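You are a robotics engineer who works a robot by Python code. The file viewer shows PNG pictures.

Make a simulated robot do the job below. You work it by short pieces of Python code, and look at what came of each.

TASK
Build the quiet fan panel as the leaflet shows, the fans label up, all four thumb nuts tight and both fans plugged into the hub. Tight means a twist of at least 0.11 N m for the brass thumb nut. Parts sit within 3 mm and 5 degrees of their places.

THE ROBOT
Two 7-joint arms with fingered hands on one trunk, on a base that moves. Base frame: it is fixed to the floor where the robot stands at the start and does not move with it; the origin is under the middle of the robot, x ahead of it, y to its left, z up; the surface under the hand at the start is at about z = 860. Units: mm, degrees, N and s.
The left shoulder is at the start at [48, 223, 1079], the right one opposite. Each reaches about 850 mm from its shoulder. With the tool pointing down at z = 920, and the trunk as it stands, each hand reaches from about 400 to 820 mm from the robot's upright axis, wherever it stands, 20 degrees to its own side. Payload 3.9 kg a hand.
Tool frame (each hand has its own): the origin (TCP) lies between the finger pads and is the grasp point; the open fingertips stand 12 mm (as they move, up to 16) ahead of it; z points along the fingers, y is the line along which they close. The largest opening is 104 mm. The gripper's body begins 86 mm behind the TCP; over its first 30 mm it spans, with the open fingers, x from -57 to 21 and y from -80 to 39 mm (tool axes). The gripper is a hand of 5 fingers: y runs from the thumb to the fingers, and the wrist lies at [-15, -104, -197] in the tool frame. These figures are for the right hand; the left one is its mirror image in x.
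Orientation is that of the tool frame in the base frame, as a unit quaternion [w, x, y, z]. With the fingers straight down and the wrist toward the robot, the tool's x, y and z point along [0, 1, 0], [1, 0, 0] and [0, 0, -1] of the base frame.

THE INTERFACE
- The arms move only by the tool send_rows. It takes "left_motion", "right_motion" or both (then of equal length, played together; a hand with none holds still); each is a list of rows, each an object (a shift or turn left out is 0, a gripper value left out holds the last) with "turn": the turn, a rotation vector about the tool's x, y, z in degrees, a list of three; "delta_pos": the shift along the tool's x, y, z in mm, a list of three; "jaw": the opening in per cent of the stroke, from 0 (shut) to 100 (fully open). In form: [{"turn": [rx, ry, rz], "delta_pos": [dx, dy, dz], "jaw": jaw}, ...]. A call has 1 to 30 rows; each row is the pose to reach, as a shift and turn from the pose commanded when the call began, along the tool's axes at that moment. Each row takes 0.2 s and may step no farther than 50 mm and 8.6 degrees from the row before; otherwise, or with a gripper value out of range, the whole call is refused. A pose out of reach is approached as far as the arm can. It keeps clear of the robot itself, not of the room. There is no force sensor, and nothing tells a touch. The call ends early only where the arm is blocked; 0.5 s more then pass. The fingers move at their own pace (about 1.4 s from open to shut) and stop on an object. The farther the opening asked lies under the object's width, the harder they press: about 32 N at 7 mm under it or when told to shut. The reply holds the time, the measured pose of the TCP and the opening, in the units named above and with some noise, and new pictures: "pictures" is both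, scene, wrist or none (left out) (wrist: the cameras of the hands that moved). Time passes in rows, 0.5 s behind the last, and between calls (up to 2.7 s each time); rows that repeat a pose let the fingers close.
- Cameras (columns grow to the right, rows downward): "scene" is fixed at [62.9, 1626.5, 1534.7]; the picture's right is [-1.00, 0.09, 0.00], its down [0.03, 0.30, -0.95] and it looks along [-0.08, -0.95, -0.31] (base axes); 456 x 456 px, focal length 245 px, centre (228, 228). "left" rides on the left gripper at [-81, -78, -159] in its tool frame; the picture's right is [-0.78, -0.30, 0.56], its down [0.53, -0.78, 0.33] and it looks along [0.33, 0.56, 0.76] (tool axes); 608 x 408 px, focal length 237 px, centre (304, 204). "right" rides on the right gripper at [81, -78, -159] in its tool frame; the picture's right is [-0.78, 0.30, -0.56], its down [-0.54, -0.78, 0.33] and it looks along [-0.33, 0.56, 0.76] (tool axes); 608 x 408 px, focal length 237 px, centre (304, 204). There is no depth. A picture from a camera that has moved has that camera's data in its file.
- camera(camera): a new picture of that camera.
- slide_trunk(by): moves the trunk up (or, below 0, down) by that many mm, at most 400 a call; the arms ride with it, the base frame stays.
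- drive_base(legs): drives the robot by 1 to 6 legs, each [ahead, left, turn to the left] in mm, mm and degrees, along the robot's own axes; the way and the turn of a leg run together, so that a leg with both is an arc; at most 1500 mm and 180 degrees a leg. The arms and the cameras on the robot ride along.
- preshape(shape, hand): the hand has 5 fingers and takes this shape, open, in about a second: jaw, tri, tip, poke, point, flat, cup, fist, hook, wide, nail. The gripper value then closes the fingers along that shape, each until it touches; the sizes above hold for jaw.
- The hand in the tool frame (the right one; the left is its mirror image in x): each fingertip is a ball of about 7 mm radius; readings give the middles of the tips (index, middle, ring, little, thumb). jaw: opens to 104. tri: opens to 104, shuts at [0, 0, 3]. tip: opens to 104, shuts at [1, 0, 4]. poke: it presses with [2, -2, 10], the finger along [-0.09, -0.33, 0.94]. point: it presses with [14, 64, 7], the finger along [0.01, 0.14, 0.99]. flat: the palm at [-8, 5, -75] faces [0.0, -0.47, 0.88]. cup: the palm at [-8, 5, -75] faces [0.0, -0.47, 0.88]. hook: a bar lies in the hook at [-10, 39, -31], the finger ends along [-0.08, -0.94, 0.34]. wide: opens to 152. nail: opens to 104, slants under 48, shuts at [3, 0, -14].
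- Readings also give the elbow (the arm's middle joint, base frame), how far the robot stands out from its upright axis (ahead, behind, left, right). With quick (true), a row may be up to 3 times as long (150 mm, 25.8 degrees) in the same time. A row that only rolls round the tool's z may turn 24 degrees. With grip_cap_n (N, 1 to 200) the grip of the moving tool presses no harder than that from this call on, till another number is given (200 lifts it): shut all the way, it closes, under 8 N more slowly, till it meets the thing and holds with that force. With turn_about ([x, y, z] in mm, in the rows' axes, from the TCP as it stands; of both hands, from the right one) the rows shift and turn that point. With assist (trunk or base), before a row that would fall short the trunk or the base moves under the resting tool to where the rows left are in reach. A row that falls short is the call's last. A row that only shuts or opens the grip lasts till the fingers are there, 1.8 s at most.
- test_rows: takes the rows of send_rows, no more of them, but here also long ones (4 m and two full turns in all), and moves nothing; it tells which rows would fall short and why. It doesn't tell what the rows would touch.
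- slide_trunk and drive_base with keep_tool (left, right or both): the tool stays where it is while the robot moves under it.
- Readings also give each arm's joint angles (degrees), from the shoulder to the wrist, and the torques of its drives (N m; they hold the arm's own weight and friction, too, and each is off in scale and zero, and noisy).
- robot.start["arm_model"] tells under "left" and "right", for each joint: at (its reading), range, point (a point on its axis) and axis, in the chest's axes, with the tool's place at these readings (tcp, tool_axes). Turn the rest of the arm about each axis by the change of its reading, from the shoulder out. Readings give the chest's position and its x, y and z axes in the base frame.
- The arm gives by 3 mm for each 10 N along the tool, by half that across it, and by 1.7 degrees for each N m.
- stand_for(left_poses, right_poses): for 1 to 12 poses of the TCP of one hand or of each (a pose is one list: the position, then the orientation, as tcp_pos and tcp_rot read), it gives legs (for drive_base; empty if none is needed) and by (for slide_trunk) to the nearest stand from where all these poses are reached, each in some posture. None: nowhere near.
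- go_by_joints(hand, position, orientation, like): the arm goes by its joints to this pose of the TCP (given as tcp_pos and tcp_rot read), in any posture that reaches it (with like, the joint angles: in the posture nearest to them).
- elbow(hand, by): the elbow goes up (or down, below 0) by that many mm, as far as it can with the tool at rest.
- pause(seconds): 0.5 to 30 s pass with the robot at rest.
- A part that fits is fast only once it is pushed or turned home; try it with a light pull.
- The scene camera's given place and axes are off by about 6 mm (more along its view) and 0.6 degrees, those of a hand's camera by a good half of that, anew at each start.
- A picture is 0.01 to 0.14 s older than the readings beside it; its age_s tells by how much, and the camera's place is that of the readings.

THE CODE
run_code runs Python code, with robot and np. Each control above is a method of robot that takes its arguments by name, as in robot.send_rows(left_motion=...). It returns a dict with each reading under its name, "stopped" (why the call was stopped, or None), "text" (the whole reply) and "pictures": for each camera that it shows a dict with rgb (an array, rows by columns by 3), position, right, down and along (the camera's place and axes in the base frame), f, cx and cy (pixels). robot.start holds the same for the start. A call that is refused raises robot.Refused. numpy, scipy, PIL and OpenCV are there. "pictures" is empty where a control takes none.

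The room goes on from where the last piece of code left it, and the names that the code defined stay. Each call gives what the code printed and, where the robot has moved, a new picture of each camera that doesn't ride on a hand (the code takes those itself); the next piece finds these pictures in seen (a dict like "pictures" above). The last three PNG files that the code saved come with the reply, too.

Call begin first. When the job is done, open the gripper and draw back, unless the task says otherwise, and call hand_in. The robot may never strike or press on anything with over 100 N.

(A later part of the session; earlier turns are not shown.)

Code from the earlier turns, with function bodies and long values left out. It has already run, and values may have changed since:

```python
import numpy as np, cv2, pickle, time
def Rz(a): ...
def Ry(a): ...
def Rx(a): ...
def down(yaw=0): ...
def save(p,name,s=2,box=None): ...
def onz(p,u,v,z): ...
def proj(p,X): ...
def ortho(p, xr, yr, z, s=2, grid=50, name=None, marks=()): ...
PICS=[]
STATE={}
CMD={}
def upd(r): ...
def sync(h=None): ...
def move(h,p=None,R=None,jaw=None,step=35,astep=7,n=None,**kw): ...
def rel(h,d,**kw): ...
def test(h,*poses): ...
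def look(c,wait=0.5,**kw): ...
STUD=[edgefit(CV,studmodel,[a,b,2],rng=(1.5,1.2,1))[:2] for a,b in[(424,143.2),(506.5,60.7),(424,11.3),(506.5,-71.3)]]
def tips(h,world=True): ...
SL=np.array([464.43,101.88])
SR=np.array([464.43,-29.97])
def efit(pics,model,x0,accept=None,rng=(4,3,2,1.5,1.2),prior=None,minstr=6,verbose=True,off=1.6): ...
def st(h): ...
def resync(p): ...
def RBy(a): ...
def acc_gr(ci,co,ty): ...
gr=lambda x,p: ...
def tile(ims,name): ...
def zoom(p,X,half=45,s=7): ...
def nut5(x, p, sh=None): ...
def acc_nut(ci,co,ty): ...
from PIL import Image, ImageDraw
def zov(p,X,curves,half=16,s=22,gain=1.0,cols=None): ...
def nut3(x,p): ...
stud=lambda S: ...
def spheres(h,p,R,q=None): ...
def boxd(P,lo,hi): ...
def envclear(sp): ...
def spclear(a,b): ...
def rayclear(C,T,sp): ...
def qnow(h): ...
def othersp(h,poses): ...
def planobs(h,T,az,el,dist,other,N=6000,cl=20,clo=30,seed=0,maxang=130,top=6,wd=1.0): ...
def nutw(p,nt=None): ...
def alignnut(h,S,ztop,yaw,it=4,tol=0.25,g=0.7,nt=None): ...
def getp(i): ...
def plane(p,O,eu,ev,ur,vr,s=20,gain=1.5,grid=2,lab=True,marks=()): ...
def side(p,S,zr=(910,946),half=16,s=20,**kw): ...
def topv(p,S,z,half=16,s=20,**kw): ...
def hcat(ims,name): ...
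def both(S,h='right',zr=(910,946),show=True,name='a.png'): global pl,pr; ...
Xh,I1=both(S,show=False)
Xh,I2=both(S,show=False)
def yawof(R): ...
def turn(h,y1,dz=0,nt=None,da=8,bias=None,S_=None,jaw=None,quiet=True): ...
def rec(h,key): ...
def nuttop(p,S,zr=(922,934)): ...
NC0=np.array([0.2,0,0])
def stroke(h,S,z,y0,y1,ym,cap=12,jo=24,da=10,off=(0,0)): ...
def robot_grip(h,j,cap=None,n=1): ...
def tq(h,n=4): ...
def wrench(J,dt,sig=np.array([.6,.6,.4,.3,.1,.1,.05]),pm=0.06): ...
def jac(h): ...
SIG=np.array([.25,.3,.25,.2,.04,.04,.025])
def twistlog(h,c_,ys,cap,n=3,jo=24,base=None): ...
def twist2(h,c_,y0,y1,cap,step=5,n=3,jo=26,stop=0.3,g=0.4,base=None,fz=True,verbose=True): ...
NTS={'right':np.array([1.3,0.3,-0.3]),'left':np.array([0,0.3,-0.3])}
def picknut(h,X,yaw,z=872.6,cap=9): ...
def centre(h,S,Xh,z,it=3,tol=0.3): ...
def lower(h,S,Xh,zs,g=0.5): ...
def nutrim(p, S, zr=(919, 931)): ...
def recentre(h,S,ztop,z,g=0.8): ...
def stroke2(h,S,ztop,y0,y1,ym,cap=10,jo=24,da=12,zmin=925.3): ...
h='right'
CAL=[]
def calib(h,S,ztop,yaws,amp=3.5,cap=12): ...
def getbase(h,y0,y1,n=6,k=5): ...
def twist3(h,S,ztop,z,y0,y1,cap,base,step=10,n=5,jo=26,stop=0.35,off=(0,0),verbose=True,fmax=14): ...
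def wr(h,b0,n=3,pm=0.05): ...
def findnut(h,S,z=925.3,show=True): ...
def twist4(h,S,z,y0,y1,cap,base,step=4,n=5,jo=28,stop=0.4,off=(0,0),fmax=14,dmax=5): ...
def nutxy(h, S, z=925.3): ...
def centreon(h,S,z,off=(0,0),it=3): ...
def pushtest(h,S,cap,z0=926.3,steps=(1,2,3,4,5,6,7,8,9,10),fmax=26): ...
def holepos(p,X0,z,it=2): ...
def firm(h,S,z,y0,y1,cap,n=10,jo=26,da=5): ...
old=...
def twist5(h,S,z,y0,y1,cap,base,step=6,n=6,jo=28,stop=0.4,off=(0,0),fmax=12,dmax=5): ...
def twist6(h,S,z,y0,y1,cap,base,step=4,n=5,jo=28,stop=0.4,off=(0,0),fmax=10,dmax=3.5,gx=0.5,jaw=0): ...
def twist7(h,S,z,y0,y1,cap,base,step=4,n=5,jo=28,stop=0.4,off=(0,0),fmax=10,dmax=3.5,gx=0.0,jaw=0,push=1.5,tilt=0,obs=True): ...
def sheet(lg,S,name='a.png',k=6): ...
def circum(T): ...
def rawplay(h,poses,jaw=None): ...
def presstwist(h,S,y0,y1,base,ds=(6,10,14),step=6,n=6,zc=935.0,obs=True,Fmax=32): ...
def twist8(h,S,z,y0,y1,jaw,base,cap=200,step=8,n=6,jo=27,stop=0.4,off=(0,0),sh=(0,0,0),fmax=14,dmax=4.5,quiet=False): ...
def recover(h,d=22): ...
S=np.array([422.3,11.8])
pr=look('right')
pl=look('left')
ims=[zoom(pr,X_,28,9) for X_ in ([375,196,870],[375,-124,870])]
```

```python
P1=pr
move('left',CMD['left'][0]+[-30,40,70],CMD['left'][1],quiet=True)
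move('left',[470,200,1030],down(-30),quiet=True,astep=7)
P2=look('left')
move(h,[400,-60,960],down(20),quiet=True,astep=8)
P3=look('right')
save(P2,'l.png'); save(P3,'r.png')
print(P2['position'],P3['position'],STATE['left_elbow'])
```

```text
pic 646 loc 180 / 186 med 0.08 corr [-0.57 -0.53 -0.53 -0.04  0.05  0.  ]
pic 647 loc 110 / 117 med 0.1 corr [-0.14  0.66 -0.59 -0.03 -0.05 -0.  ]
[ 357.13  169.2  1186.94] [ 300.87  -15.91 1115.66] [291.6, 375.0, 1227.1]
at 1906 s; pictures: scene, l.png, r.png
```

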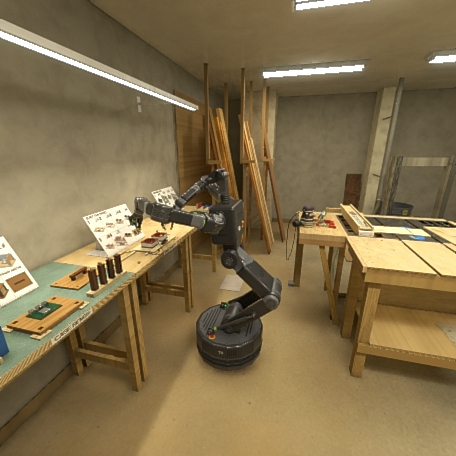

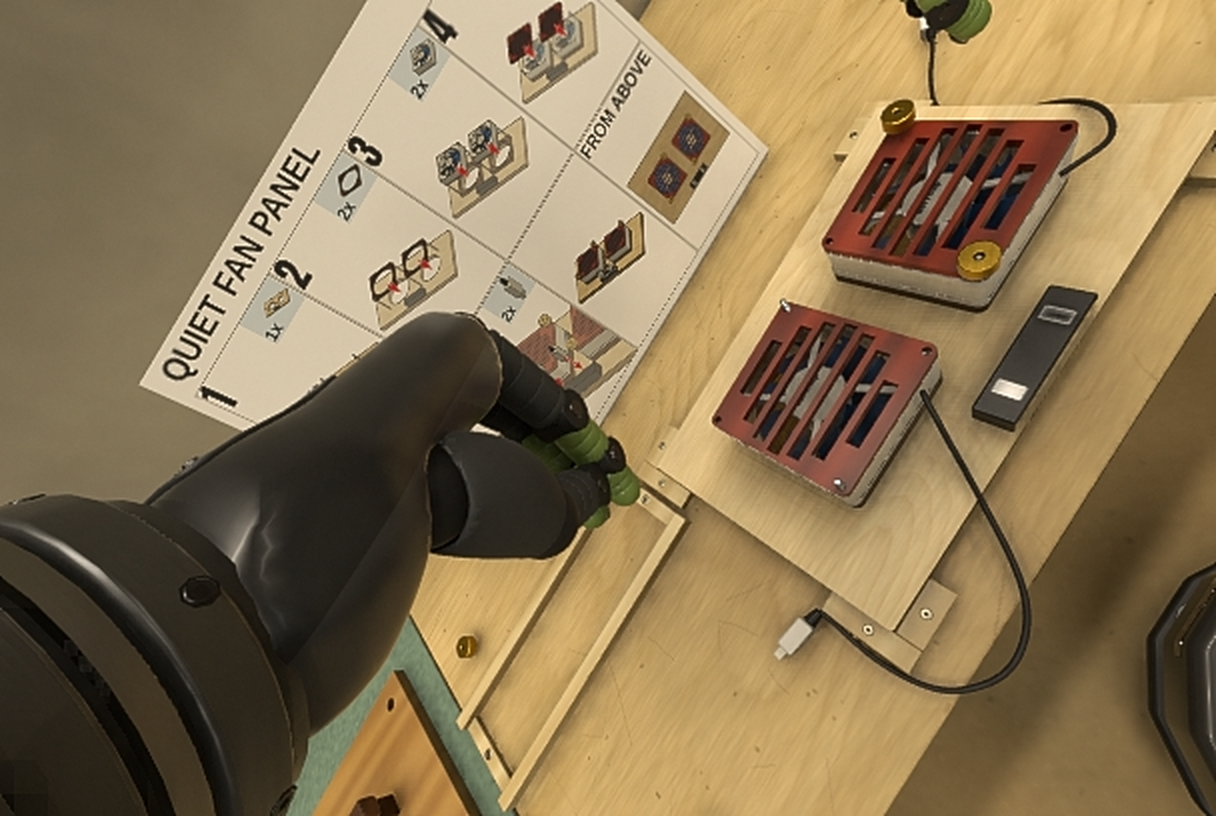

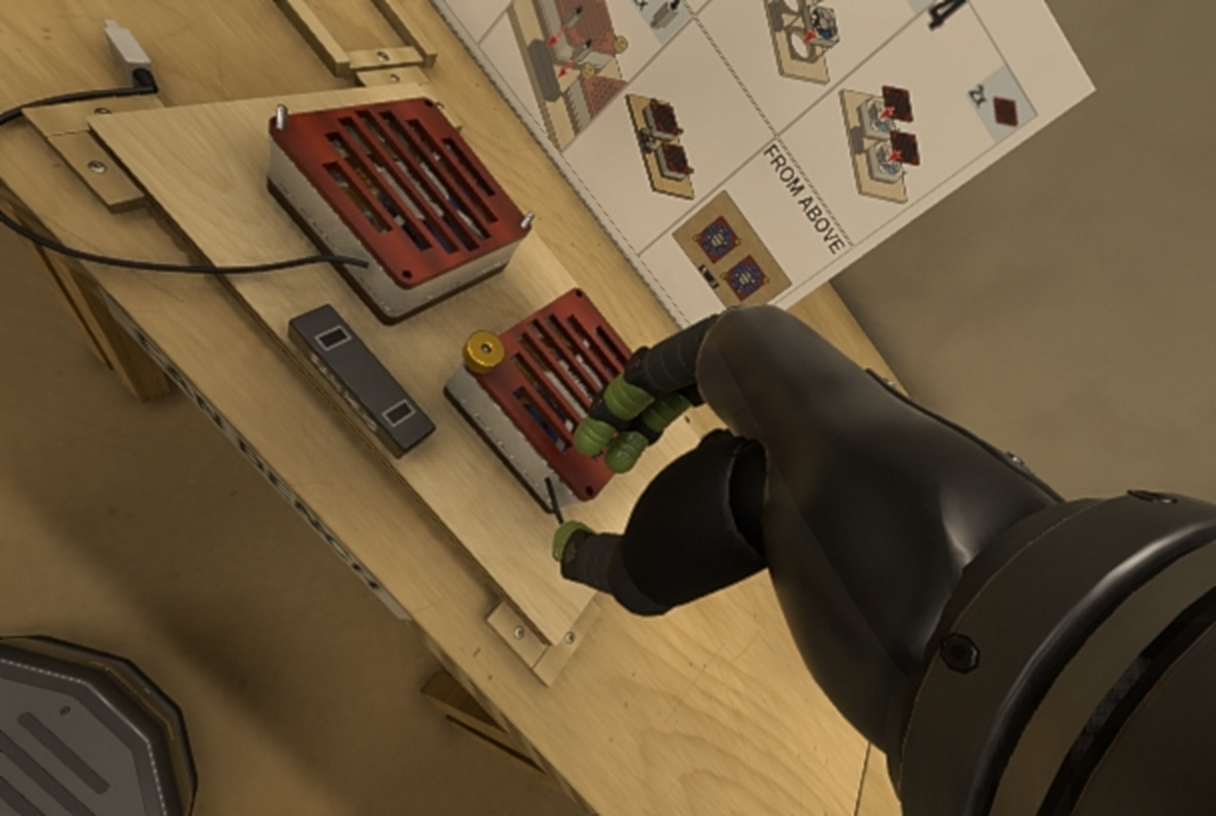

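```python
def T3(obs):
    A=np.zeros((3,3)); b=np.zeros(3)
    for p_,u,v in obs:
        u=(u+0.5)/2-0.5; v=(v+0.5)/2-0.5
        X1=np.array(onz(p_,u,v,870.0)).ravel(); d=X1-p_['position']; d/=np.linalg.norm(d); M=np.eye(3)-np.outer(d,d); A+=M; b+=M@p_['position']
    return np.linalg.solve(A,b)
print('FL',T3([(P1,115,181),(P2,895,630),(P3,88,118)]))
def panelm(x,p_):
    R=Rz(x[5])@Ry(x[4])@Rx(x[3]); c=np.array(x[:3]); X=[];Tn=[]
    for a,b in (((-90,-160),(-90,160)),((-90,160),(90,160)),((90,160),(90,-160)),((90,-160),(-90,-160))):
        a=np.r_[a,0.];b=np.r_[b,0.]; n=int(np.linalg.norm(b-a)/5)
        for t in np.linspace(0.02,0.98,n): X.append(c+R@(a+(b-a)*t)); Tn.append(R@(b-a)/np.linalg.norm(b-a))
    return np.array(X),np.array(Tn)
xp=efit([P1,P2,P3],panelm,[464.5,35.5,876,0,2.3,0],rng=(2.5,2,1.5,1.2),minstr=3)
def corners(x):
    R=Rz(x[5])@Ry(x[4])@Rx(x[3]); return np.array([np.array(x[:3])+R@np.array([a,b,0.]) for a,b in ((-90,160),(-90,-160),(90,160),(90,-160))])
print(corners(xp))
ims=[]
for p_ in (P2,P3,P1):
    for X_ in ([375,196,872],[375,-124,872],[555,196,872]):
        uv=np.array(proj(p_,np.array([X_],float)))[0]
        if 10<uv[0]<598 and 10<uv[1]<398: ims.append(zov(p_,X_,[panelm(xp,p_)[0]],half=30,s=7,gain=1.2)[0])
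T=Image.new('RGB',(420*4,420*2))
for k,i in enumerate(ims[:8]): T.paste(i,((k%4)*420,(k//4)*420))
T.save('a.png')
```

```text
FL [375.92 193.42 878.66]
fit [463.95  35.05 874.95  -0.35   1.55  -0.42] n [179, 193, 168] med 0.18 inl 0.84 sd [0.03 0.06 0.06 0.04 0.04 0.02]
[[ 375.13  195.69  876.41]
 [ 372.85 -124.29  878.35]
 [ 555.06  194.38  871.55]
 [ 552.77 -125.6   873.49]]
at 1906 s; pictures: a.png
```

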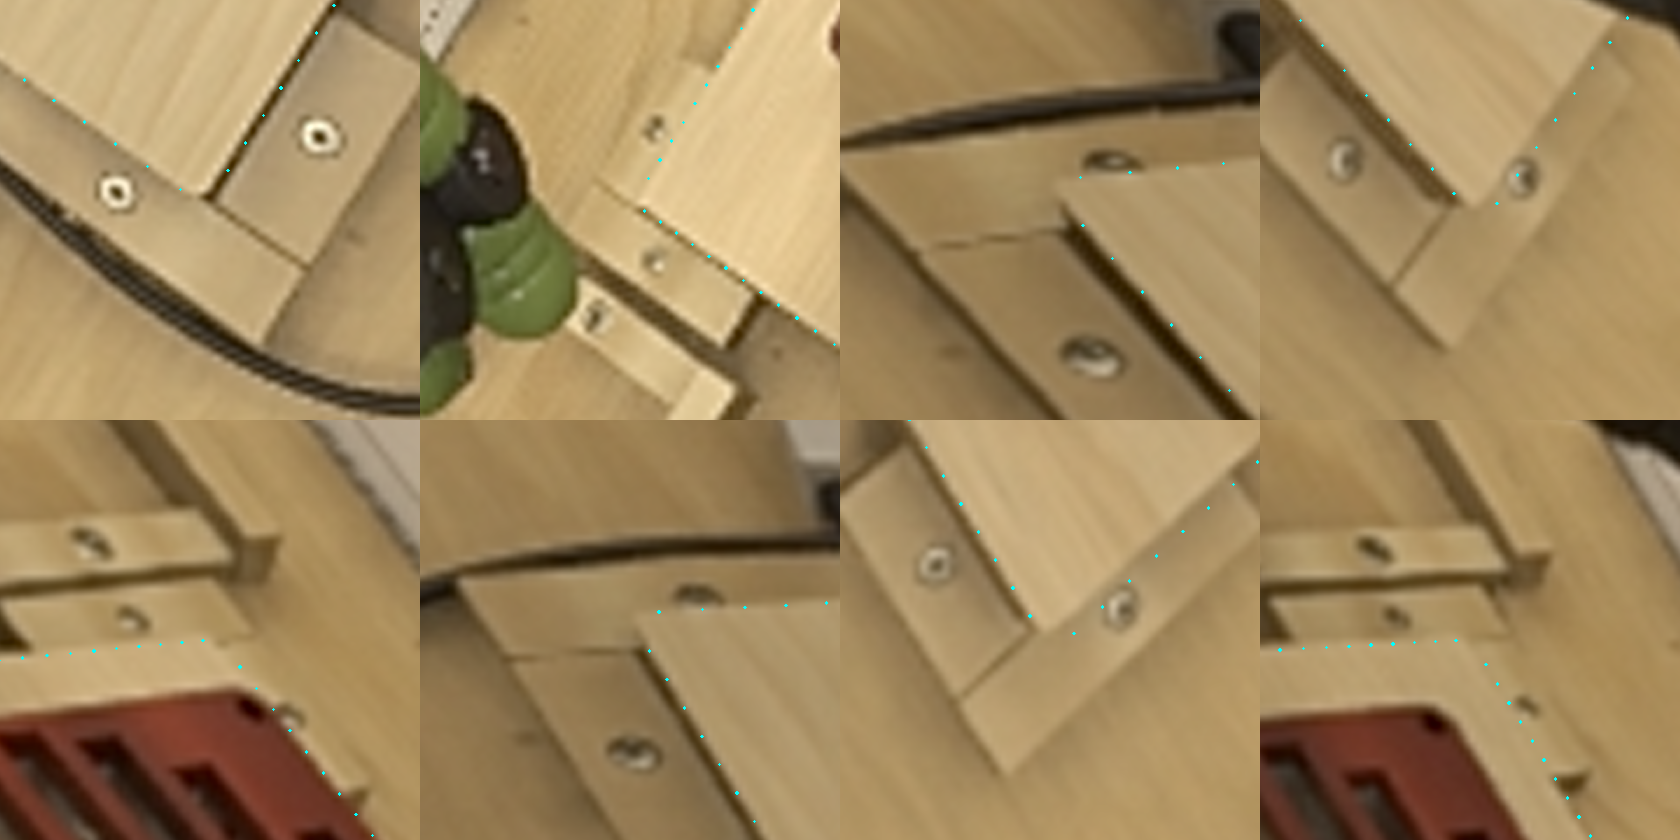

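```python
upd(robot.preshape(shape='poke',hand=h)); upd(robot.pause(seconds=1.0)); T=tips(h,world=False); print(T)
R=Ry(-35)@down(0); tb=np.array([2+1.3,-0.5,3.5])
print(test(h,(np.array([355,-70,872.5])-R@tb,R)))
move(h,np.array([352,-70,915])-R@tb,R,step=25,astep=7)
print(envclear(spheres(h,*CMD[h],qnow(h))),STATE['right_elbow'])
move(h,np.array([358,-70,873])-R@tb,R,step=10)
pr=look(h); print(pr['pt']+pr['Rt']@(tips(h,world=False)[0]+[1.3,0,0])); pl=look('left')
tile([zoom(pr,[375,-85,872],45,6),zoom(pl,[375,-85,872],45,6)],'a.png'); save(pr,'r.png')
```

```text
[[  2.2   0.    2.7]
 [ -9.   -3.7 -47.3]
 [-25.   -6.9 -56.1]
 [-36.8  -8.3 -62.5]
 [  5.9  -2.3 -41.1]]
every row is in reach
right fingertips at the last pose, as now bent (base frame): [[309.0, -189.0, 873.0], [275.0, -188.0, 911.0], [263.0, -201.0, 917.0], [254.0, -211.0, 921.0], [284.0, -176.0, 907.0]]
right t 1910.6 pos [349.51 -72.32 919.3 ] err [-0.89  0.98  1.15] [ 0.32 -0.15 -0.15] gap 0.0 q [113, 19, -130, 137, 16, -99, 132] elb [238, -319, 1198]
25.153820373187045 [114.4, -380.7, 1198.3]
right t 1912.1 pos [357.07 -73.51 876.6 ] err [ 0.67 -0.21  0.45] [ 0.05 -0.09 -0.14] gap 0.0 q [107, 17, -134, 133, 10, -100, 134] elb [248, -309, 1165]
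pic 648 loc 76 / 79 med 0.09 corr [-0.44  0.18 -0.29 -0.1   0.01 -0.01]
[358.55 -69.11 874.02]
pic 649 loc 182 / 189 med 0.08 corr [-0.12 -0.21 -0.61 -0.04  0.05 -0.01]
at 1913 s; pictures: scene, a.png, r.png
```

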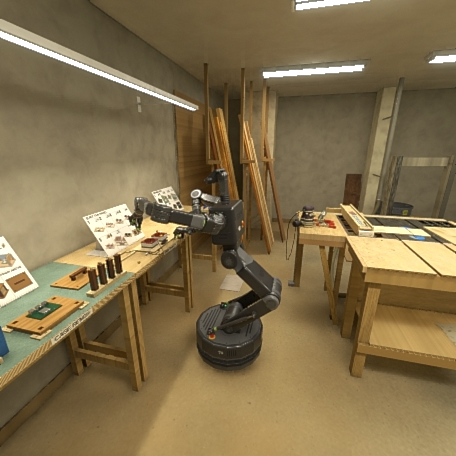

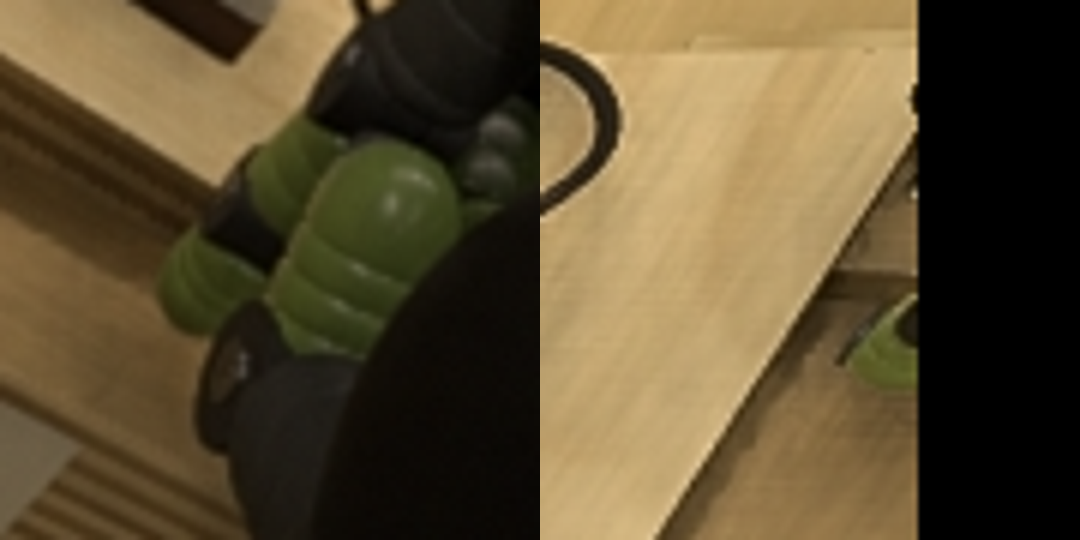

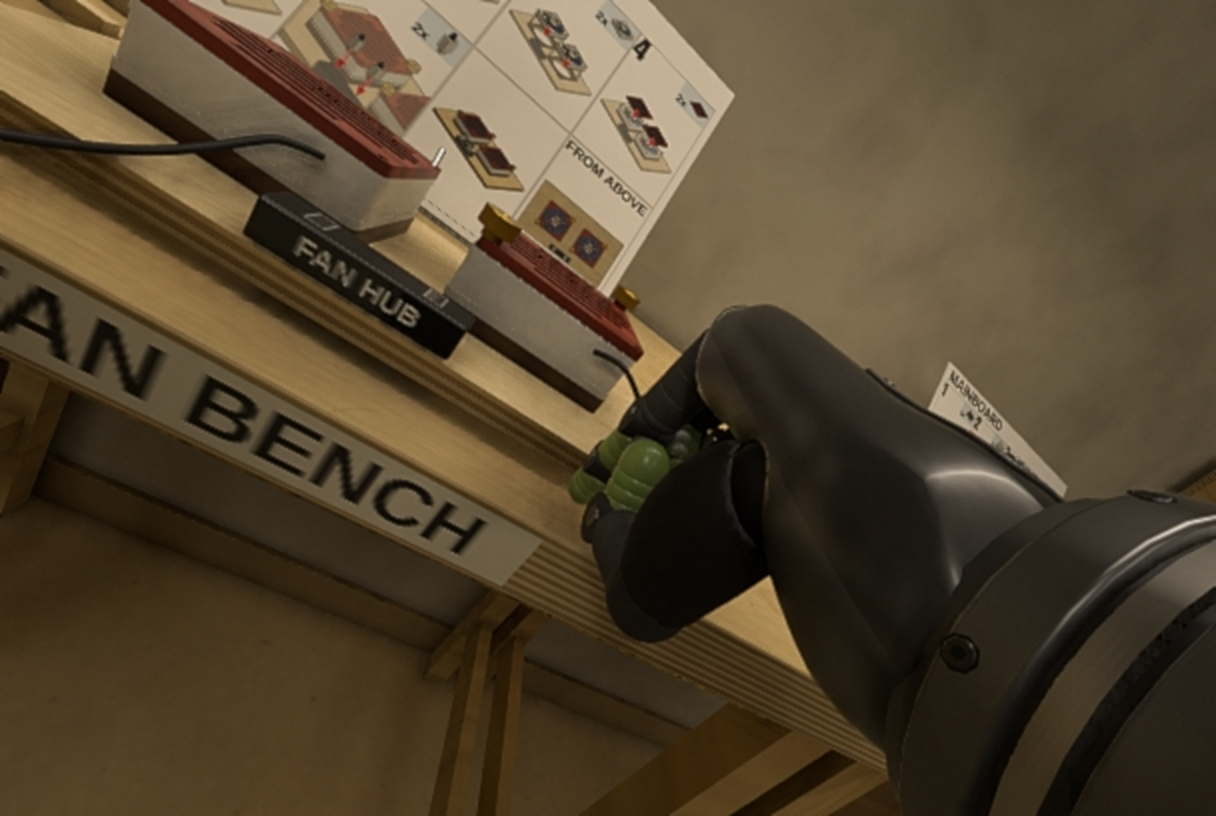

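```python
P0=CMD[h][0].copy()-[0,0,1]; move(h,P0+[3,0,0],R,quiet=True); b0=tq(h,4).mean(0)
def nutz(p_):
    return holepos(p_,[423.5,13.5],925.3)
ims=[]
for d in (7,9,11,13,15):
    move(h,P0+[d,0,0],R,quiet=True,step=2); w=wr(h,b0,2,pm=0.1); pr=look(h,wait=0,verbose=False)
    print(d,'F',w[:3].round(1),'tip',(pr['pt']+pr['Rt']@(tips(h,world=False)[0]+[1.3,0,0])).round(1))
    ims.append(plane(pr,[375,0,0],[0,-1,0],[0,0,1],(-20,70),(850,900),s=5,grid=10,gain=1.7))
    if w[0]>7: break
T=Image.new('RGB',(450*3,250*2))
for k,i in enumerate(ims): T.paste(i,((k%3)*450,(k//3)*250))
T.save('a.png')
```

```text
7 F [-0.5 -0.   0.1] tip [364.7 -69.1 873.3]
9 F [-0.8  0.1  0.5] tip [365.4 -70.7 873.7]
11 F [1.1 0.2 0.2] tip [368.5 -71.4 872.7]
13 F [ 1.9  0.2 -0.2] tip [370.  -71.8 871.9]
15 F [ 5.9  0.8 -1.2] tip [371.4 -69.9 872.6]
at 1925 s; pictures: scene, a.png
```

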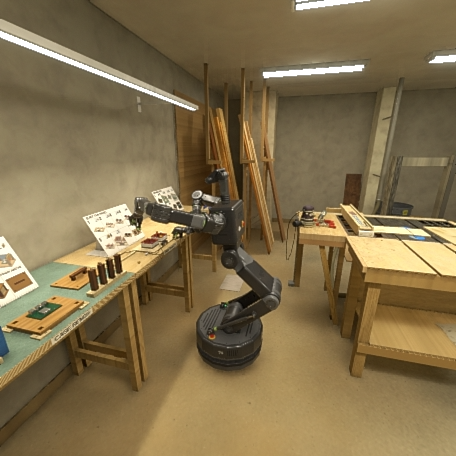

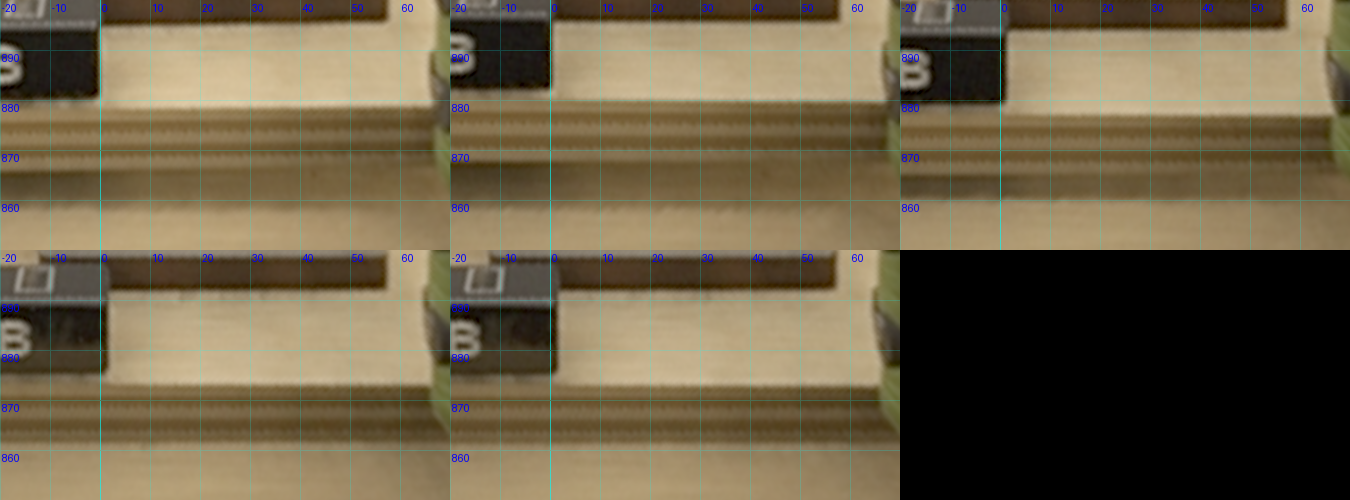

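```python
move(h,P0+[2,0,2],R,quiet=True); move(h,P0+[0,0,45],R,quiet=True)
move(h,[400,-60,965],down(20),quiet=True,astep=7)
upd(robot.preshape(shape='tri',hand=h)); robot_grip(h,27,200)
P3=look('right'); P2=look('left')
def panelm(x,p_):
    R=Rz(x[5])@Ry(x[4])@Rx(x[3]); c=np.array(x[:3]); X=[];Tn=[]; L=x[6]/2; W=x[7]/2
    for a,b in (((-W,-L),(-W,L)),((-W,L),(W,L)),((W,L),(W,-L)),((W,-L),(-W,-L))):
        a=np.r_[a,0.];b=np.r_[b,0.]; n=64 if a[0]==b[0] else 36
        for t in np.linspace(0.02,0.98,n): X.append(c+R@(a+(b-a)*t)); Tn.append(R@(b-a)/np.linalg.norm(b-a))
    return np.array(X),np.array(Tn)
xp=efit([P2,P3],panelm,[465,36,872.3,0,0,0,316,179],rng=(2.5,2,1.5,1.2),minstr=3)
for site in (SL,SR):
    xg=efit([P2,P3],gr,[site[0],site[1],913.3,0,0,0],accept=acc_gr)
for s_ in (STUD[2],STUD[3]): print(efit([P2,P3],nut3,[s_[0],s_[1],925.3],accept=acc_nut,off=1.0))
save(P3,'r.png'); ortho(P2,(340,600),(-170,240),872.3,s=3,grid=20,name='a.png')
```

```text
pic 655 loc 117 / 127 med 0.1 corr [-0.38  0.56  0.4  -0.02  0.02 -0.01]
pic 656 loc 181 / 192 med 0.08 corr [ 0.25 -0.68 -0.63 -0.04  0.06  0.01]
fit [465.    35.57 872.31   0.06  -0.27   0.02 318.05 177.81] n [195, 171] med 0.13 inl 0.9 sd [0.08 0.11 0.14 0.05 0.08 0.02 0.23 0.15]
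fit [465.26 101.72 913.34  -0.17   0.34  -0.01] n [162, 145] med 0.12 inl 0.96 sd [0.05 0.05 0.08 0.11 0.09 0.06]
fit [465.54 -30.5  912.68  -0.18   0.2    0.36] n [157, 116] med 0.13 inl 0.96 sd [0.05 0.06 0.09 0.13 0.1  0.08]
fit [424.37  10.88 923.23] n [47, 41] med 0.25 inl 0.76 sd [0.08 0.08 0.18]
[424.37  10.88 923.23]
fit [509.91 -77.02 918.35] n [42, 6] med 0.1 inl 0.88 sd [0.21 0.3  0.35]
[509.91 -77.02 918.35]
at 1932 s; pictures: scene, r.png, a.png
```

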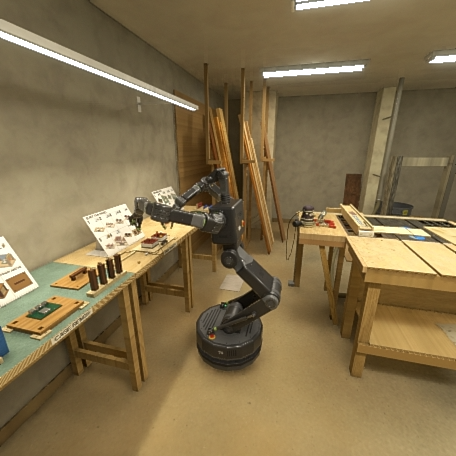

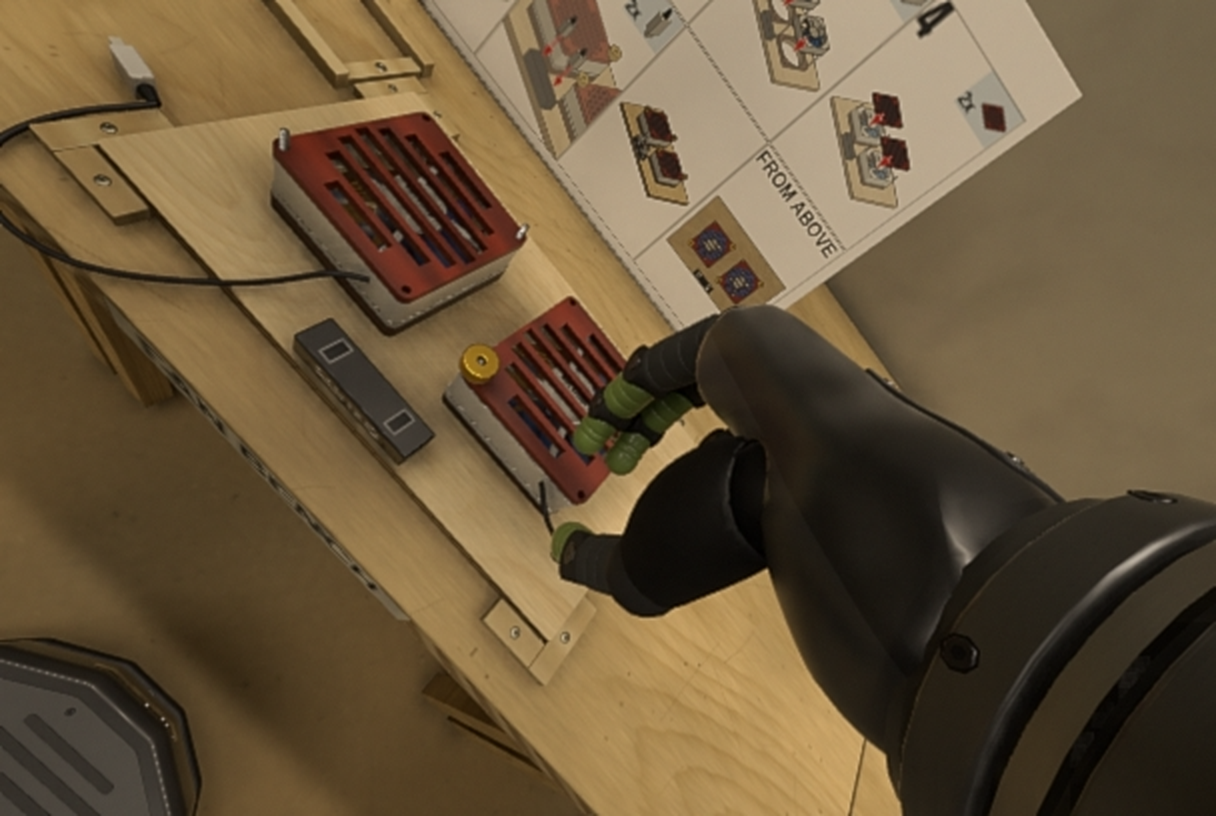

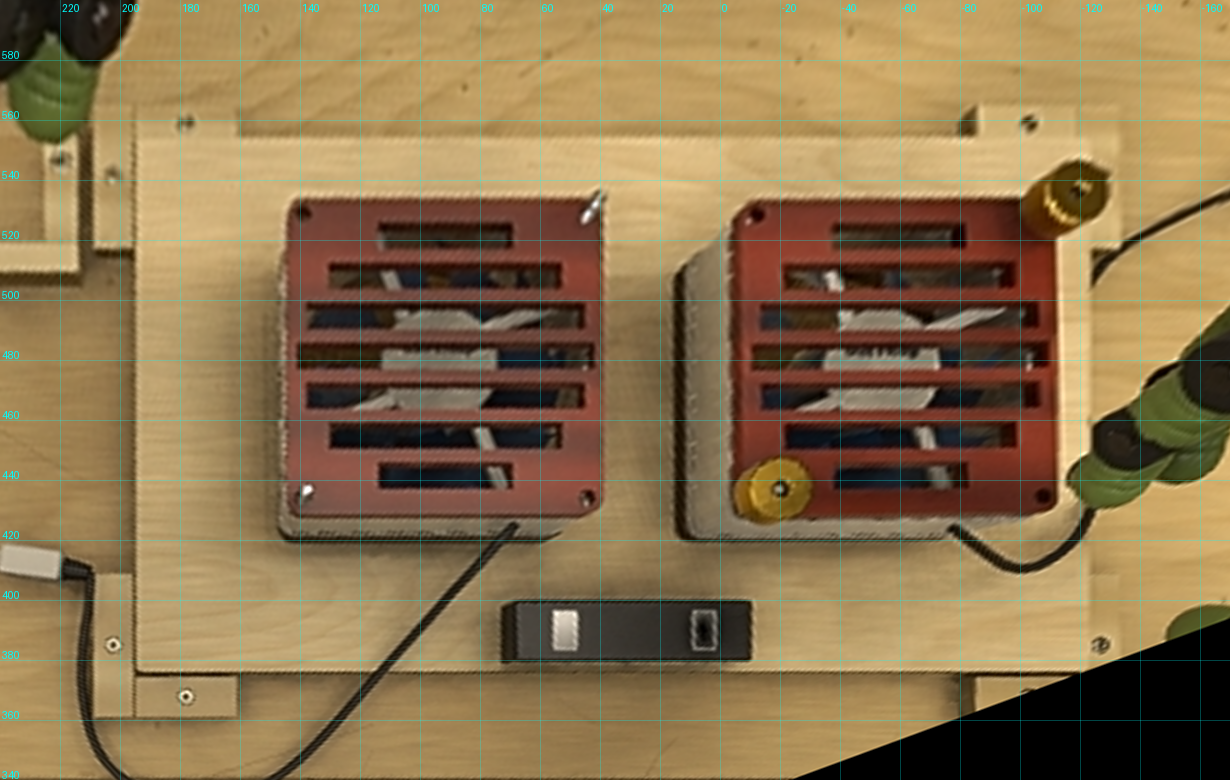

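```python
S=np.array([424.0,11.0])
move(h,[S[0],S[1],960],down(60),quiet=True,astep=8)
move(h,[S[0],S[1],942],down(90),quiet=True,astep=8)
p=look(h,verbose=False); S=holepos(p,S,925.0)[:2]; print(S,p['nloc'])
hcat([topv(p,S,925.0,half=20,s=12,grid=4)],'a.png')
assert np.linalg.norm(S-[424,11])<2.2
centreon(h,S,941); centreon(h,S,925.0)
B=getbase(h,90,42,k=5,n=8)
for jaw,sh in ((6,(0,0,0)),(4,(0,0,0)),(4,(0,-4,0))):
    print('jaw',jaw,sh); S,lg=twist8(h,S,925.0,90,42,jaw,B,sh=sh)
```

```text
[422.96  11.08] 36
jaw 6 (0, 0, 0)
  90 Ft [3.7 3.8 0.1] Mz -0.034 nut in hand [2.4 3.2] z 924.9 gap 9.7 [  9.6  14.4   3.9  -9.8   7.8   1.8   2.9 -10.7   1. ]
  82 Ft [3.1 3.1 0.7] Mz 0.005 nut in hand [3.6 3.1] z 925.2 gap 8.4 [ 10.4  14.4   5.2 -10.2   9.1   1.8   1.7  -8.8   1.9]
released [ 0.07 -0.09 -0.02  0.    0.01 -0.02] Mz [-0.03  0.01]
jaw 4 (0, 0, 0)
  90 Ft [-9.3  8.8  1.5] Mz -0.098 nut in hand [-2.9  3.2] z 924.7 gap 7.9 [ 6.5 -1.1  0.8 -9.  17.3  4.2 -1.5 -8.2  1.2]
!! right None err [ -4.92 -11.24   2.12] [-0.17  0.32  0.3 ]
time_s: 1996.1
left_tcp_pos: [507.3, 24.8, 1030.0]
left_tcp_rot: [0.0, 0.94, 0.341, 0.001]
left_finger_gap: 0.1
left_shape: tri
left_fingertips: [[-7.6, -3.7, 2.0], [9.9, -6.1, -0.9], [24.4, -3.8, -64.5], [36.6, -5.7, -70.0], [0.1, 7.3, -2.4]]
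left_joint angles: [125.3, 47.6, -113.2, 92.8, 101.2, -5
Traceback (most recent call last):
  File "code169", line 10, in <module>
    print('jaw',jaw,sh); S,lg=twist8(h,S,925.0,90,42,jaw,B,sh=sh)
                              ~~~~~~^^^^^^^^^^^^^^^^^^^^^^^^^^^^^
  File "code160", line 17, in twist8
    move(h,c0,CMD[h][1],jaw=jo,quiet=True); robot_grip(h,jo)
    ~~~~^^^^^^^^^^^^^^^^^^^^^^^^^^^^^^^^^^
  File "code48", line 12, in play
    print('!!',h,r['stopped'],'err',e,a); print(r['text'][:300]); sync(h); raise RuntimeError('move fell short')
                                                                           ^^^^^^^^^^^^^^^^^^^^^^^^^^^^^^^^^^^^^
RuntimeError: move fell short
at 1996 s; pictures: scene, a.png
```

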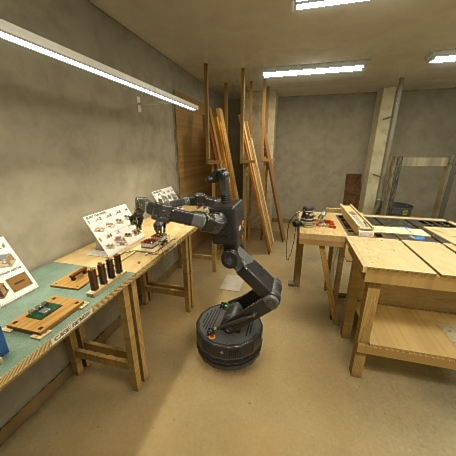

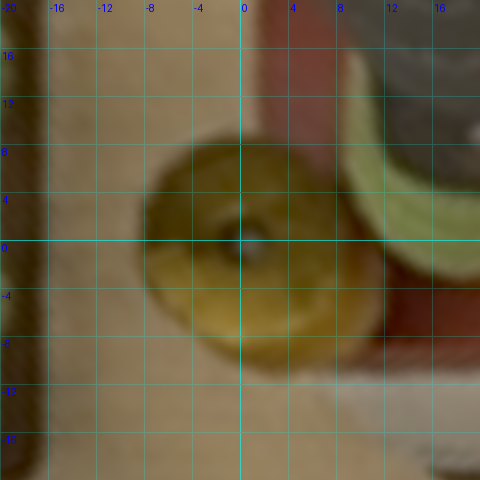

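```python
print(tips(h,world=False),STATE['right_finger_gap'])
r=robot.send_rows(right_motion=[{'jaw':34}]*2); upd(r); upd(robot.pause(seconds=1.0))
print(tips(h,world=False),STATE['right_finger_gap']); st(h)
pr=look(h); pl=look('left'); print(pr['pt'])
hcat([topv(pr,S,925.0,half=30,s=9,grid=5),zoom(pl,[S[0],S[1],925],40,7) if isinstance(zoom(pl,[S[0],S[1],925],40,7),Image.Image) else Image.fromarray(zoom(pl,[S[0],S[1],925],40,7))],'a.png')
```

```text
[[  7.1   9.4  -0.6]
 [ -9.8  23.4   4.7]
 [-25.4  -6.1 -57.1]
 [-36.8  -6.9 -63.9]
 [ -0.7 -22.7   3.6]] 29.8
[[  8.9  23.6   4.2]
 [ -9.5  24.    3.6]
 [-25.1  -6.6 -54.8]
 [-36.   -8.1 -61.8]
 [  0.4 -25.5   2.9]] 35.3
right t 1998.5 pos [423.08  10.33 924.9 ] err [ 4.57  9.96 -2.2 ] [ 0.17 -0.32 -0.45] gap 35.3 q [101, 22, -98, 77, 121, -57, -44] elb [247, -329, 1143]
pic 674 loc 40 / 48 med 0.14 corr [-0.08  0.23 -0.11  0.01  0.05 -0.04]
pic 675 loc 174 / 180 med 0.08 corr [-0.15 -0.37 -0.4   0.01  0.04 -0.03]
[423.59  10.92 924.8 ]
at 2000 s; pictures: scene, a.png
```

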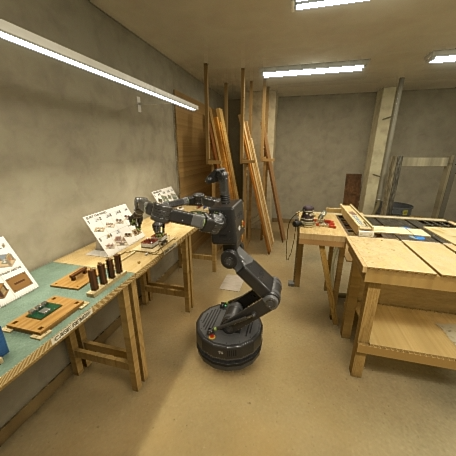

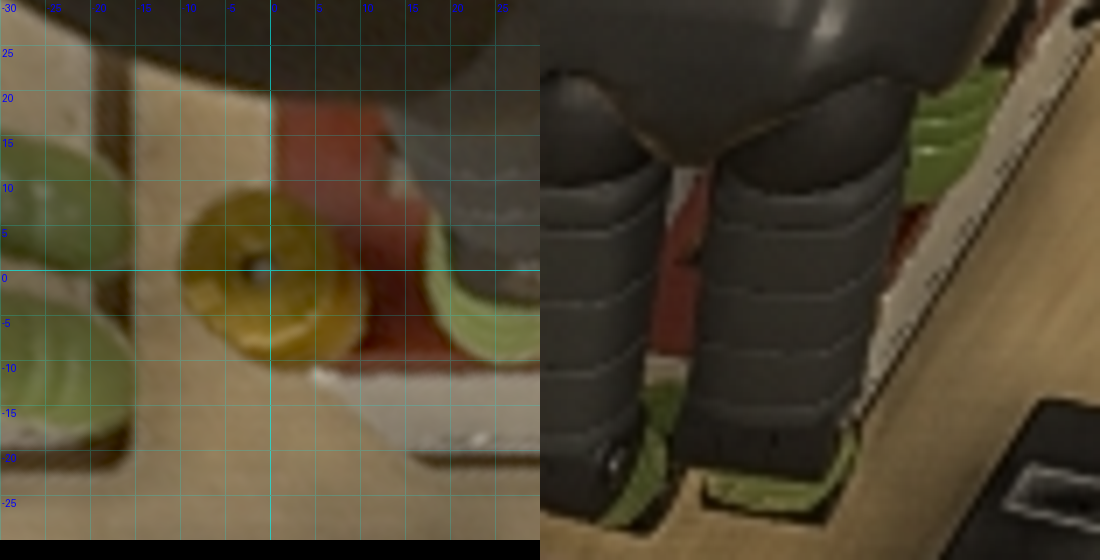

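```python
resync(pr)
ZN=925.0
def setjaw(h,j,cap=None,n=1):
    kw={} if cap is None else {'grip_cap_n':cap}
    r=robot.send_rows(**{h+'_motion':[{'jaw':j}]*n},**kw); upd(r); return r
def firm(h,S,z,y0,y1,cap,n=10,jo=32,da=6,sh=(0,0,0),off=(0,0),tag=''):
    if abs(yawof(CMD[h][1])-y0)>0.5: turn(h,y0,nt=NC0,da=12)
    p=look(h,verbose=False); S1=holepos(p,S,ZN)[:2]
    if np.linalg.norm(S1-S)<3: S=S1
    centreon(h,S,z,off); c0=CMD[h][0].copy(); sh=np.array(sh,float)
    setjaw(h,0,cap); T0=tips(h,world=False)[[0,1,4],:2].ravel()
    k=int(np.ceil(abs(y1-y0)/da))
    rawplay(h,[(c0+down(y)@sh*min(1,(i+1)/2),down(y)) for i,y in enumerate(np.linspace(y0,y1,k+1)[1:])])
    ts=tq(h,n); J=jac(h); T1=tips(h,world=False)[[0,1,4],:2].ravel()
    p=look(h,wait=0,verbose=False); S2=holepos(p,S,ZN)[:2]
    if np.linalg.norm(S2-S)>3: S2=S
    dd=(p['pt']+p['Rt']@NTS[h]*[1,1,0])[:2]-S2
    setjaw(h,jo,n=2); rawplay(h,[(c0,down(y1+3)),(c0,down(y1))]); b=tq(h,n).mean(0)
    w=wrench(J,ts.mean(0)-b,SIG,0.05)[0]; mz=w[5]+(dd[0]*w[1]-dd[1]*w[0])/1000
    print(tag,'cap',cap,'Mz %.3f'%mz,'Ft',(p['Rt'].T@w[:3]).round(1),'nut',(-p['Rt'].T@np.r_[dd,0])[:2].round(1),T0,'->',T1)
    return S,mz,p
for cap,sh in ((14,(0,0,0)),(16,(0,0,0)),(14,(0,-5,0)),(14,(0,5,0)),(16,(0,-5,0))):
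    S,mz,p=firm(h,S,924.7,90,42,cap,sh=sh,tag=str(sh))
```

```text
(0, 0, 0) cap 14 Mz -0.042 Ft [ 2.2  1.4 -0.2] nut [ 0.5 -0.2] [  9.3  10.6  -7.7  12.1   0.2 -14.8] -> [  8.8  11.6  -8.7   9.3   1.5 -13.1]
(0, 0, 0) cap 16 Mz -0.198 Ft [-1.9  5.2  1. ] nut [-0.4  1.9] [ 10.   12.3  -8.6  12.6   0.3 -11. ] -> [  8.7  12.   -9.8  11.7  -5.6 -10.2]
(0, -5, 0) cap 14 Mz -0.116 Ft [-4.9 -6.6 -1.3] nut [-3.1  2. ] [  9.1   9.4  -8.3  12.    0.5 -14.2] -> [  8.2   7.  -10.4  14.4   0.6 -10.3]
(0, 5, 0) cap 14 Mz -0.068 Ft [2.6 6.4 1. ] nut [ 3.8 -2.1] [  9.4  11.2  -9.6  12.5   0.2 -13.3] -> [  8.1  11.2 -10.1   5.3  -0.7 -13.8]
(0, -5, 0) cap 16 Mz 0.017 Ft [-9.2 -5.9 -1.3] nut [-6.   1.2] [ 10.    8.4  -9.5  11.2   0.1 -14.9] -> [  8.1   0.8 -13.5  13.4   1.2  -8.7]
at 2107 s; pictures: scene
```

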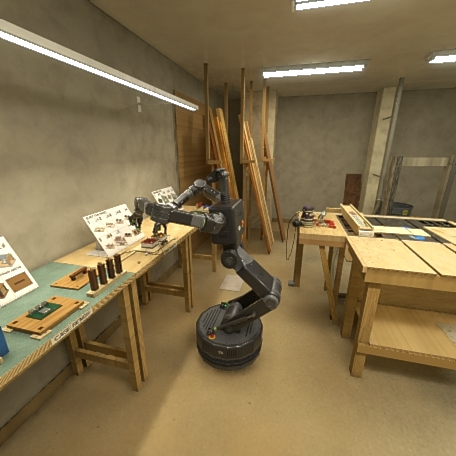

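```python
LOG={}
for k in range(6):
    S,mz,p=firm(h,S,924.7,90,42,16,n=8); LOG.setdefault(2,[]).append(mz)
```

```text
cap 16 Mz -0.067 Ft [2.2 1.6 1.1] nut [3.3 0.2] [  9.2  10.7  -9.   11.    0.4 -13.3] -> [  9.2  12.6  -8.6   7.8  -0.1 -11.6]
 cap 16 Mz -0.086 Ft [-11.5  -9.9  -1.4] nut [-5.5 -2.9] [  8.8  11.2  -8.   11.6  -0.6 -14.2] -> [ 7.5  9.6 -9.5 10.6  8.4  4.3]
 cap 16 Mz -0.151 Ft [-4.4 -2.4 -1.8] nut [-2.5 -3.7] [  9.5   9.7  -8.8  11.2  -1.1 -12.4] -> [ 8.3  6.3 -9.9  9.3 11.   1.7]
 cap 16 Mz -0.180 Ft [-1.9  0.3 -1. ] nut [-1.9 -1.4] [  9.1   9.3  -9.7  11.5  -1.1 -12.3] -> [ 7.3  7.  -8.2 10.  11.2 -3.7]
 cap 16 Mz -0.102 Ft [ 1.5 -0.2 -0.5] nut [3.8 0.2] [  9.3  11.2  -8.   10.8  -0.4 -13.4] -> [  9.4  12.1  -9.1   6.4   1.3 -11.8]
 cap 16 Mz -0.108 Ft [ 0.3 -2.  -0.8] nut [-2.  -4.2] [  8.9  10.2  -9.5  10.1   0.1 -14.1] -> [ 8.   5.  -8.5  7.6 10.4  1.1]
at 2215 s; pictures: scene
```

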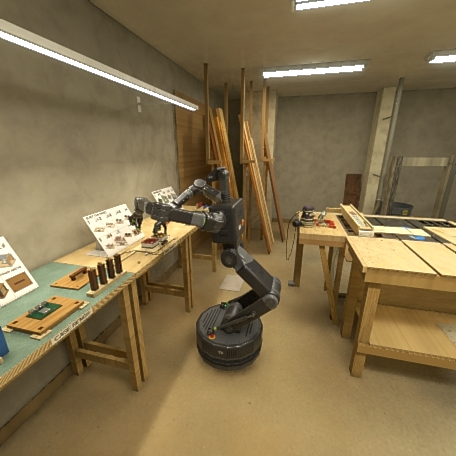

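```python
def attempt(h,S,z,y0,y1,cap,base,step=8,jo=32,off=(0,0),want=0.135):
    bf=lambda y: base[0]*y*y+base[1]*y+base[2]
    if abs(yawof(CMD[h][1])-y0)>0.5: turn(h,y0,nt=NC0,da=14)
    p=look(h,verbose=False); S1=holepos(p,S,ZN)[:2]
    if np.linalg.norm(S1-S)<3: S=S1
    centreon(h,S,z,off); c0=CMD[h][0].copy(); setjaw(h,0,cap); ms=[]; ok=False; why='end'; conf=[]; sg=1 if h=='right' else -1
    for y in np.arange(y0-2*step,y1-0.1,-step):
        yp=yawof(CMD[h][1]); rawplay(h,[(c0,down(v)) for v in np.linspace(yp,y,int(round((yp-y)/4))+1)[1:]])
        T=tips(h,world=False)
        if T[4,1]>-7.5 or sg*T[4,0]>4.5: why='thumb off'; break
        if min(T[0,1],T[1,1])<4: why='wedged'; break
        t=np.r_[[STATE[h+'_joint torques']],tq(h,2)].mean(0); J=jac(h); w=wrench(J,t-bf(y),SIG,0.05)[0]; ms.append(w[5])
        if np.hypot(*w[:2])>10: why='side force'; break
        if ms[-1]<-0.135 or (len(ms)>1 and np.mean(ms[-2:])<-0.11):
            w=wrench(J,tq(h,12).mean(0)-bf(y),SIG,0.05)[0]; T=tips(h,world=False)
            p=look(h,wait=0,verbose=False); S2=holepos(p,S,ZN)[:2]
            if np.linalg.norm(S2-S)>3: S2=S
            dd=(p['pt']+p['Rt']@NTS[h]*[1,1,0])[:2]-S2; mz=w[5]+(dd[0]*w[1]-dd[1]*w[0])/1000; conf.append((round(mz,3),(p['Rt'].T@w[:3]).round(1).tolist()))
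            if mz<-want and T[4,1]<-7.5 and sg*T[4,0]<4.5: ok=True; why='OK'; break
    setjaw(h,jo,n=2)
    rel_=wrench(jac(h),tq(h,6).mean(0)-bf(y),SIG,0.05)[0][5] if ok else np.nan
    print('cap',cap,why,'y %.0f'%y,np.round(ms,2),conf,'released %.3f'%rel_,T[[0,1,4],:2].ravel())
    return S,ok
B=getbase(h,100,20,k=6,n=8)
for k in range(6):
    S,ok=attempt(h,S,925.0,100,20,(14,15)[k%2],B)
    if ok: break
```

```text
cap 14 end y 20 [-0.14 -0.05 -0.01 -0.08 -0.18 -0.1  -0.12 -0.09 -0.11] [(np.float64(-0.024), [-2.7, -1.3, -0.0]), (np.float64(-0.077), [-7.7, 0.1, -0.0]), (np.float64(-0.06), [-8.4, 0.6, -1.2]), (np.float64(-0.086), [-5.1, -2.4, -0.8])] released nan [ 10.5   6.3  -7.2  14.2   1.3 -12.4]
cap 15 OK y 52 [-0.12 -0.14 -0.04 -0.13 -0.21] [(np.float64(-0.088), [-6.5, -1.9, -0.1]), (np.float64(-0.172), [-8.6, 0.4, -0.9])] released -0.022 [  8.    4.8  -9.7  12.    0.7 -11.1]
at 2334 s; pictures: scene
```

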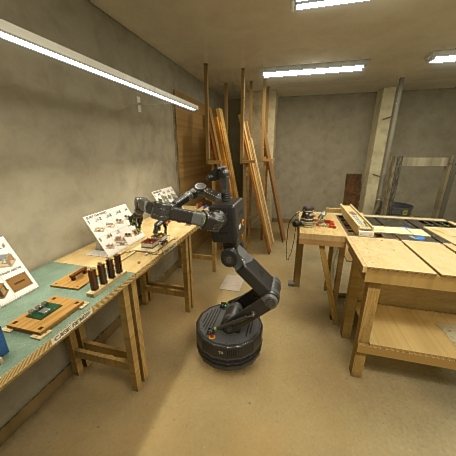

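```python
def calfit(hh):
    A=[];b=[]
    for h_,y,J,dt,dd in CAL:
        if h_!=hh: continue
        w=wrench(J,dt,SIG,0.05)[0]; Ft=down(y).T@w[:3]; A.append([Ft[0],Ft[1],1]); b.append(w[5]+(dd[0]*w[1]-dd[1]*w[0])/1000)
    A=np.array(A);b=np.array(b); x_,r_=np.linalg.lstsq(A,b,rcond=None)[:2]; s=np.sqrt(r_[0]/(len(b)-3))
    print(len(b),x_.round(4)*1000,(s*np.sqrt(np.diag(np.linalg.inv(A.T@A)))*1000).round(1),'sd',s.round(3))
calfit('right')
```

```text
18 [ 6.4  4.3 19.5] [3.3 3.  8. ] sd 0.033
at 2334 s; pictures: none, as the robot has not moved
```

```python
rel('right',[0,0,25],quiet=True); move('right',[450,-90,990],down(20),quiet=True,astep=8)
h='left'
setjaw(h,45,200,n=2); setjaw(h,30,n=2); print(tips(h,world=False))
print(test(h,([391,352,905],down(-10))))
move(h,[400,330,960],down(-10),quiet=True)
move(h,[391,352,903],down(-10),step=20)
pl=look('left')
x=efit([pl],lambda x,p: nut5([x[0],x[1],872.0,0,0],p),[391,352],accept=acc_nut,off=1.4,rng=(6,4,3,2,1.5))
Xh=holepos(pl,x,871.9); print(Xh)
save(pl,'l.png'); hcat([topv(pl,Xh[:2],871.9,half=30,s=10,grid=5)],'a.png')
```

```text
[[ -8.5  21.8   4. ]
 [  8.9  21.9   2.7]
 [ 25.1  -7.1 -54.7]
 [ 35.9  -9.7 -61.6]
 [  0.1 -23.1   3.3]]
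every row is in reach
left fingertips at the last pose, as now bent (base frame): [[503.0, 180.0, 901.0], [511.0, 194.0, 902.0], [494.0, 223.0, 960.0], [498.0, 233.0, 967.0], [468.0, 209.0, 902.0]]
left t 2342.1 pos [390.97 354.39 903.3 ] err [-0.03  2.39  0.3 ] [ 0.1  -0.24  0.16] gap 30.1 q [118, 75, -122, 111, 72, -46, 34] elb [31, 535, 1158]
pic 739 loc 15 / 19 med 0.21 corr [ 0.44 -0.21 -0.07  0.07  0.    0.02]
fit [390.54 352.52] n [58] med 0.11 inl 0.9 sd [0.06 0.06]
[391.06 352.51 871.9 ]
at 2343 s; pictures: scene, l.png, a.png
```

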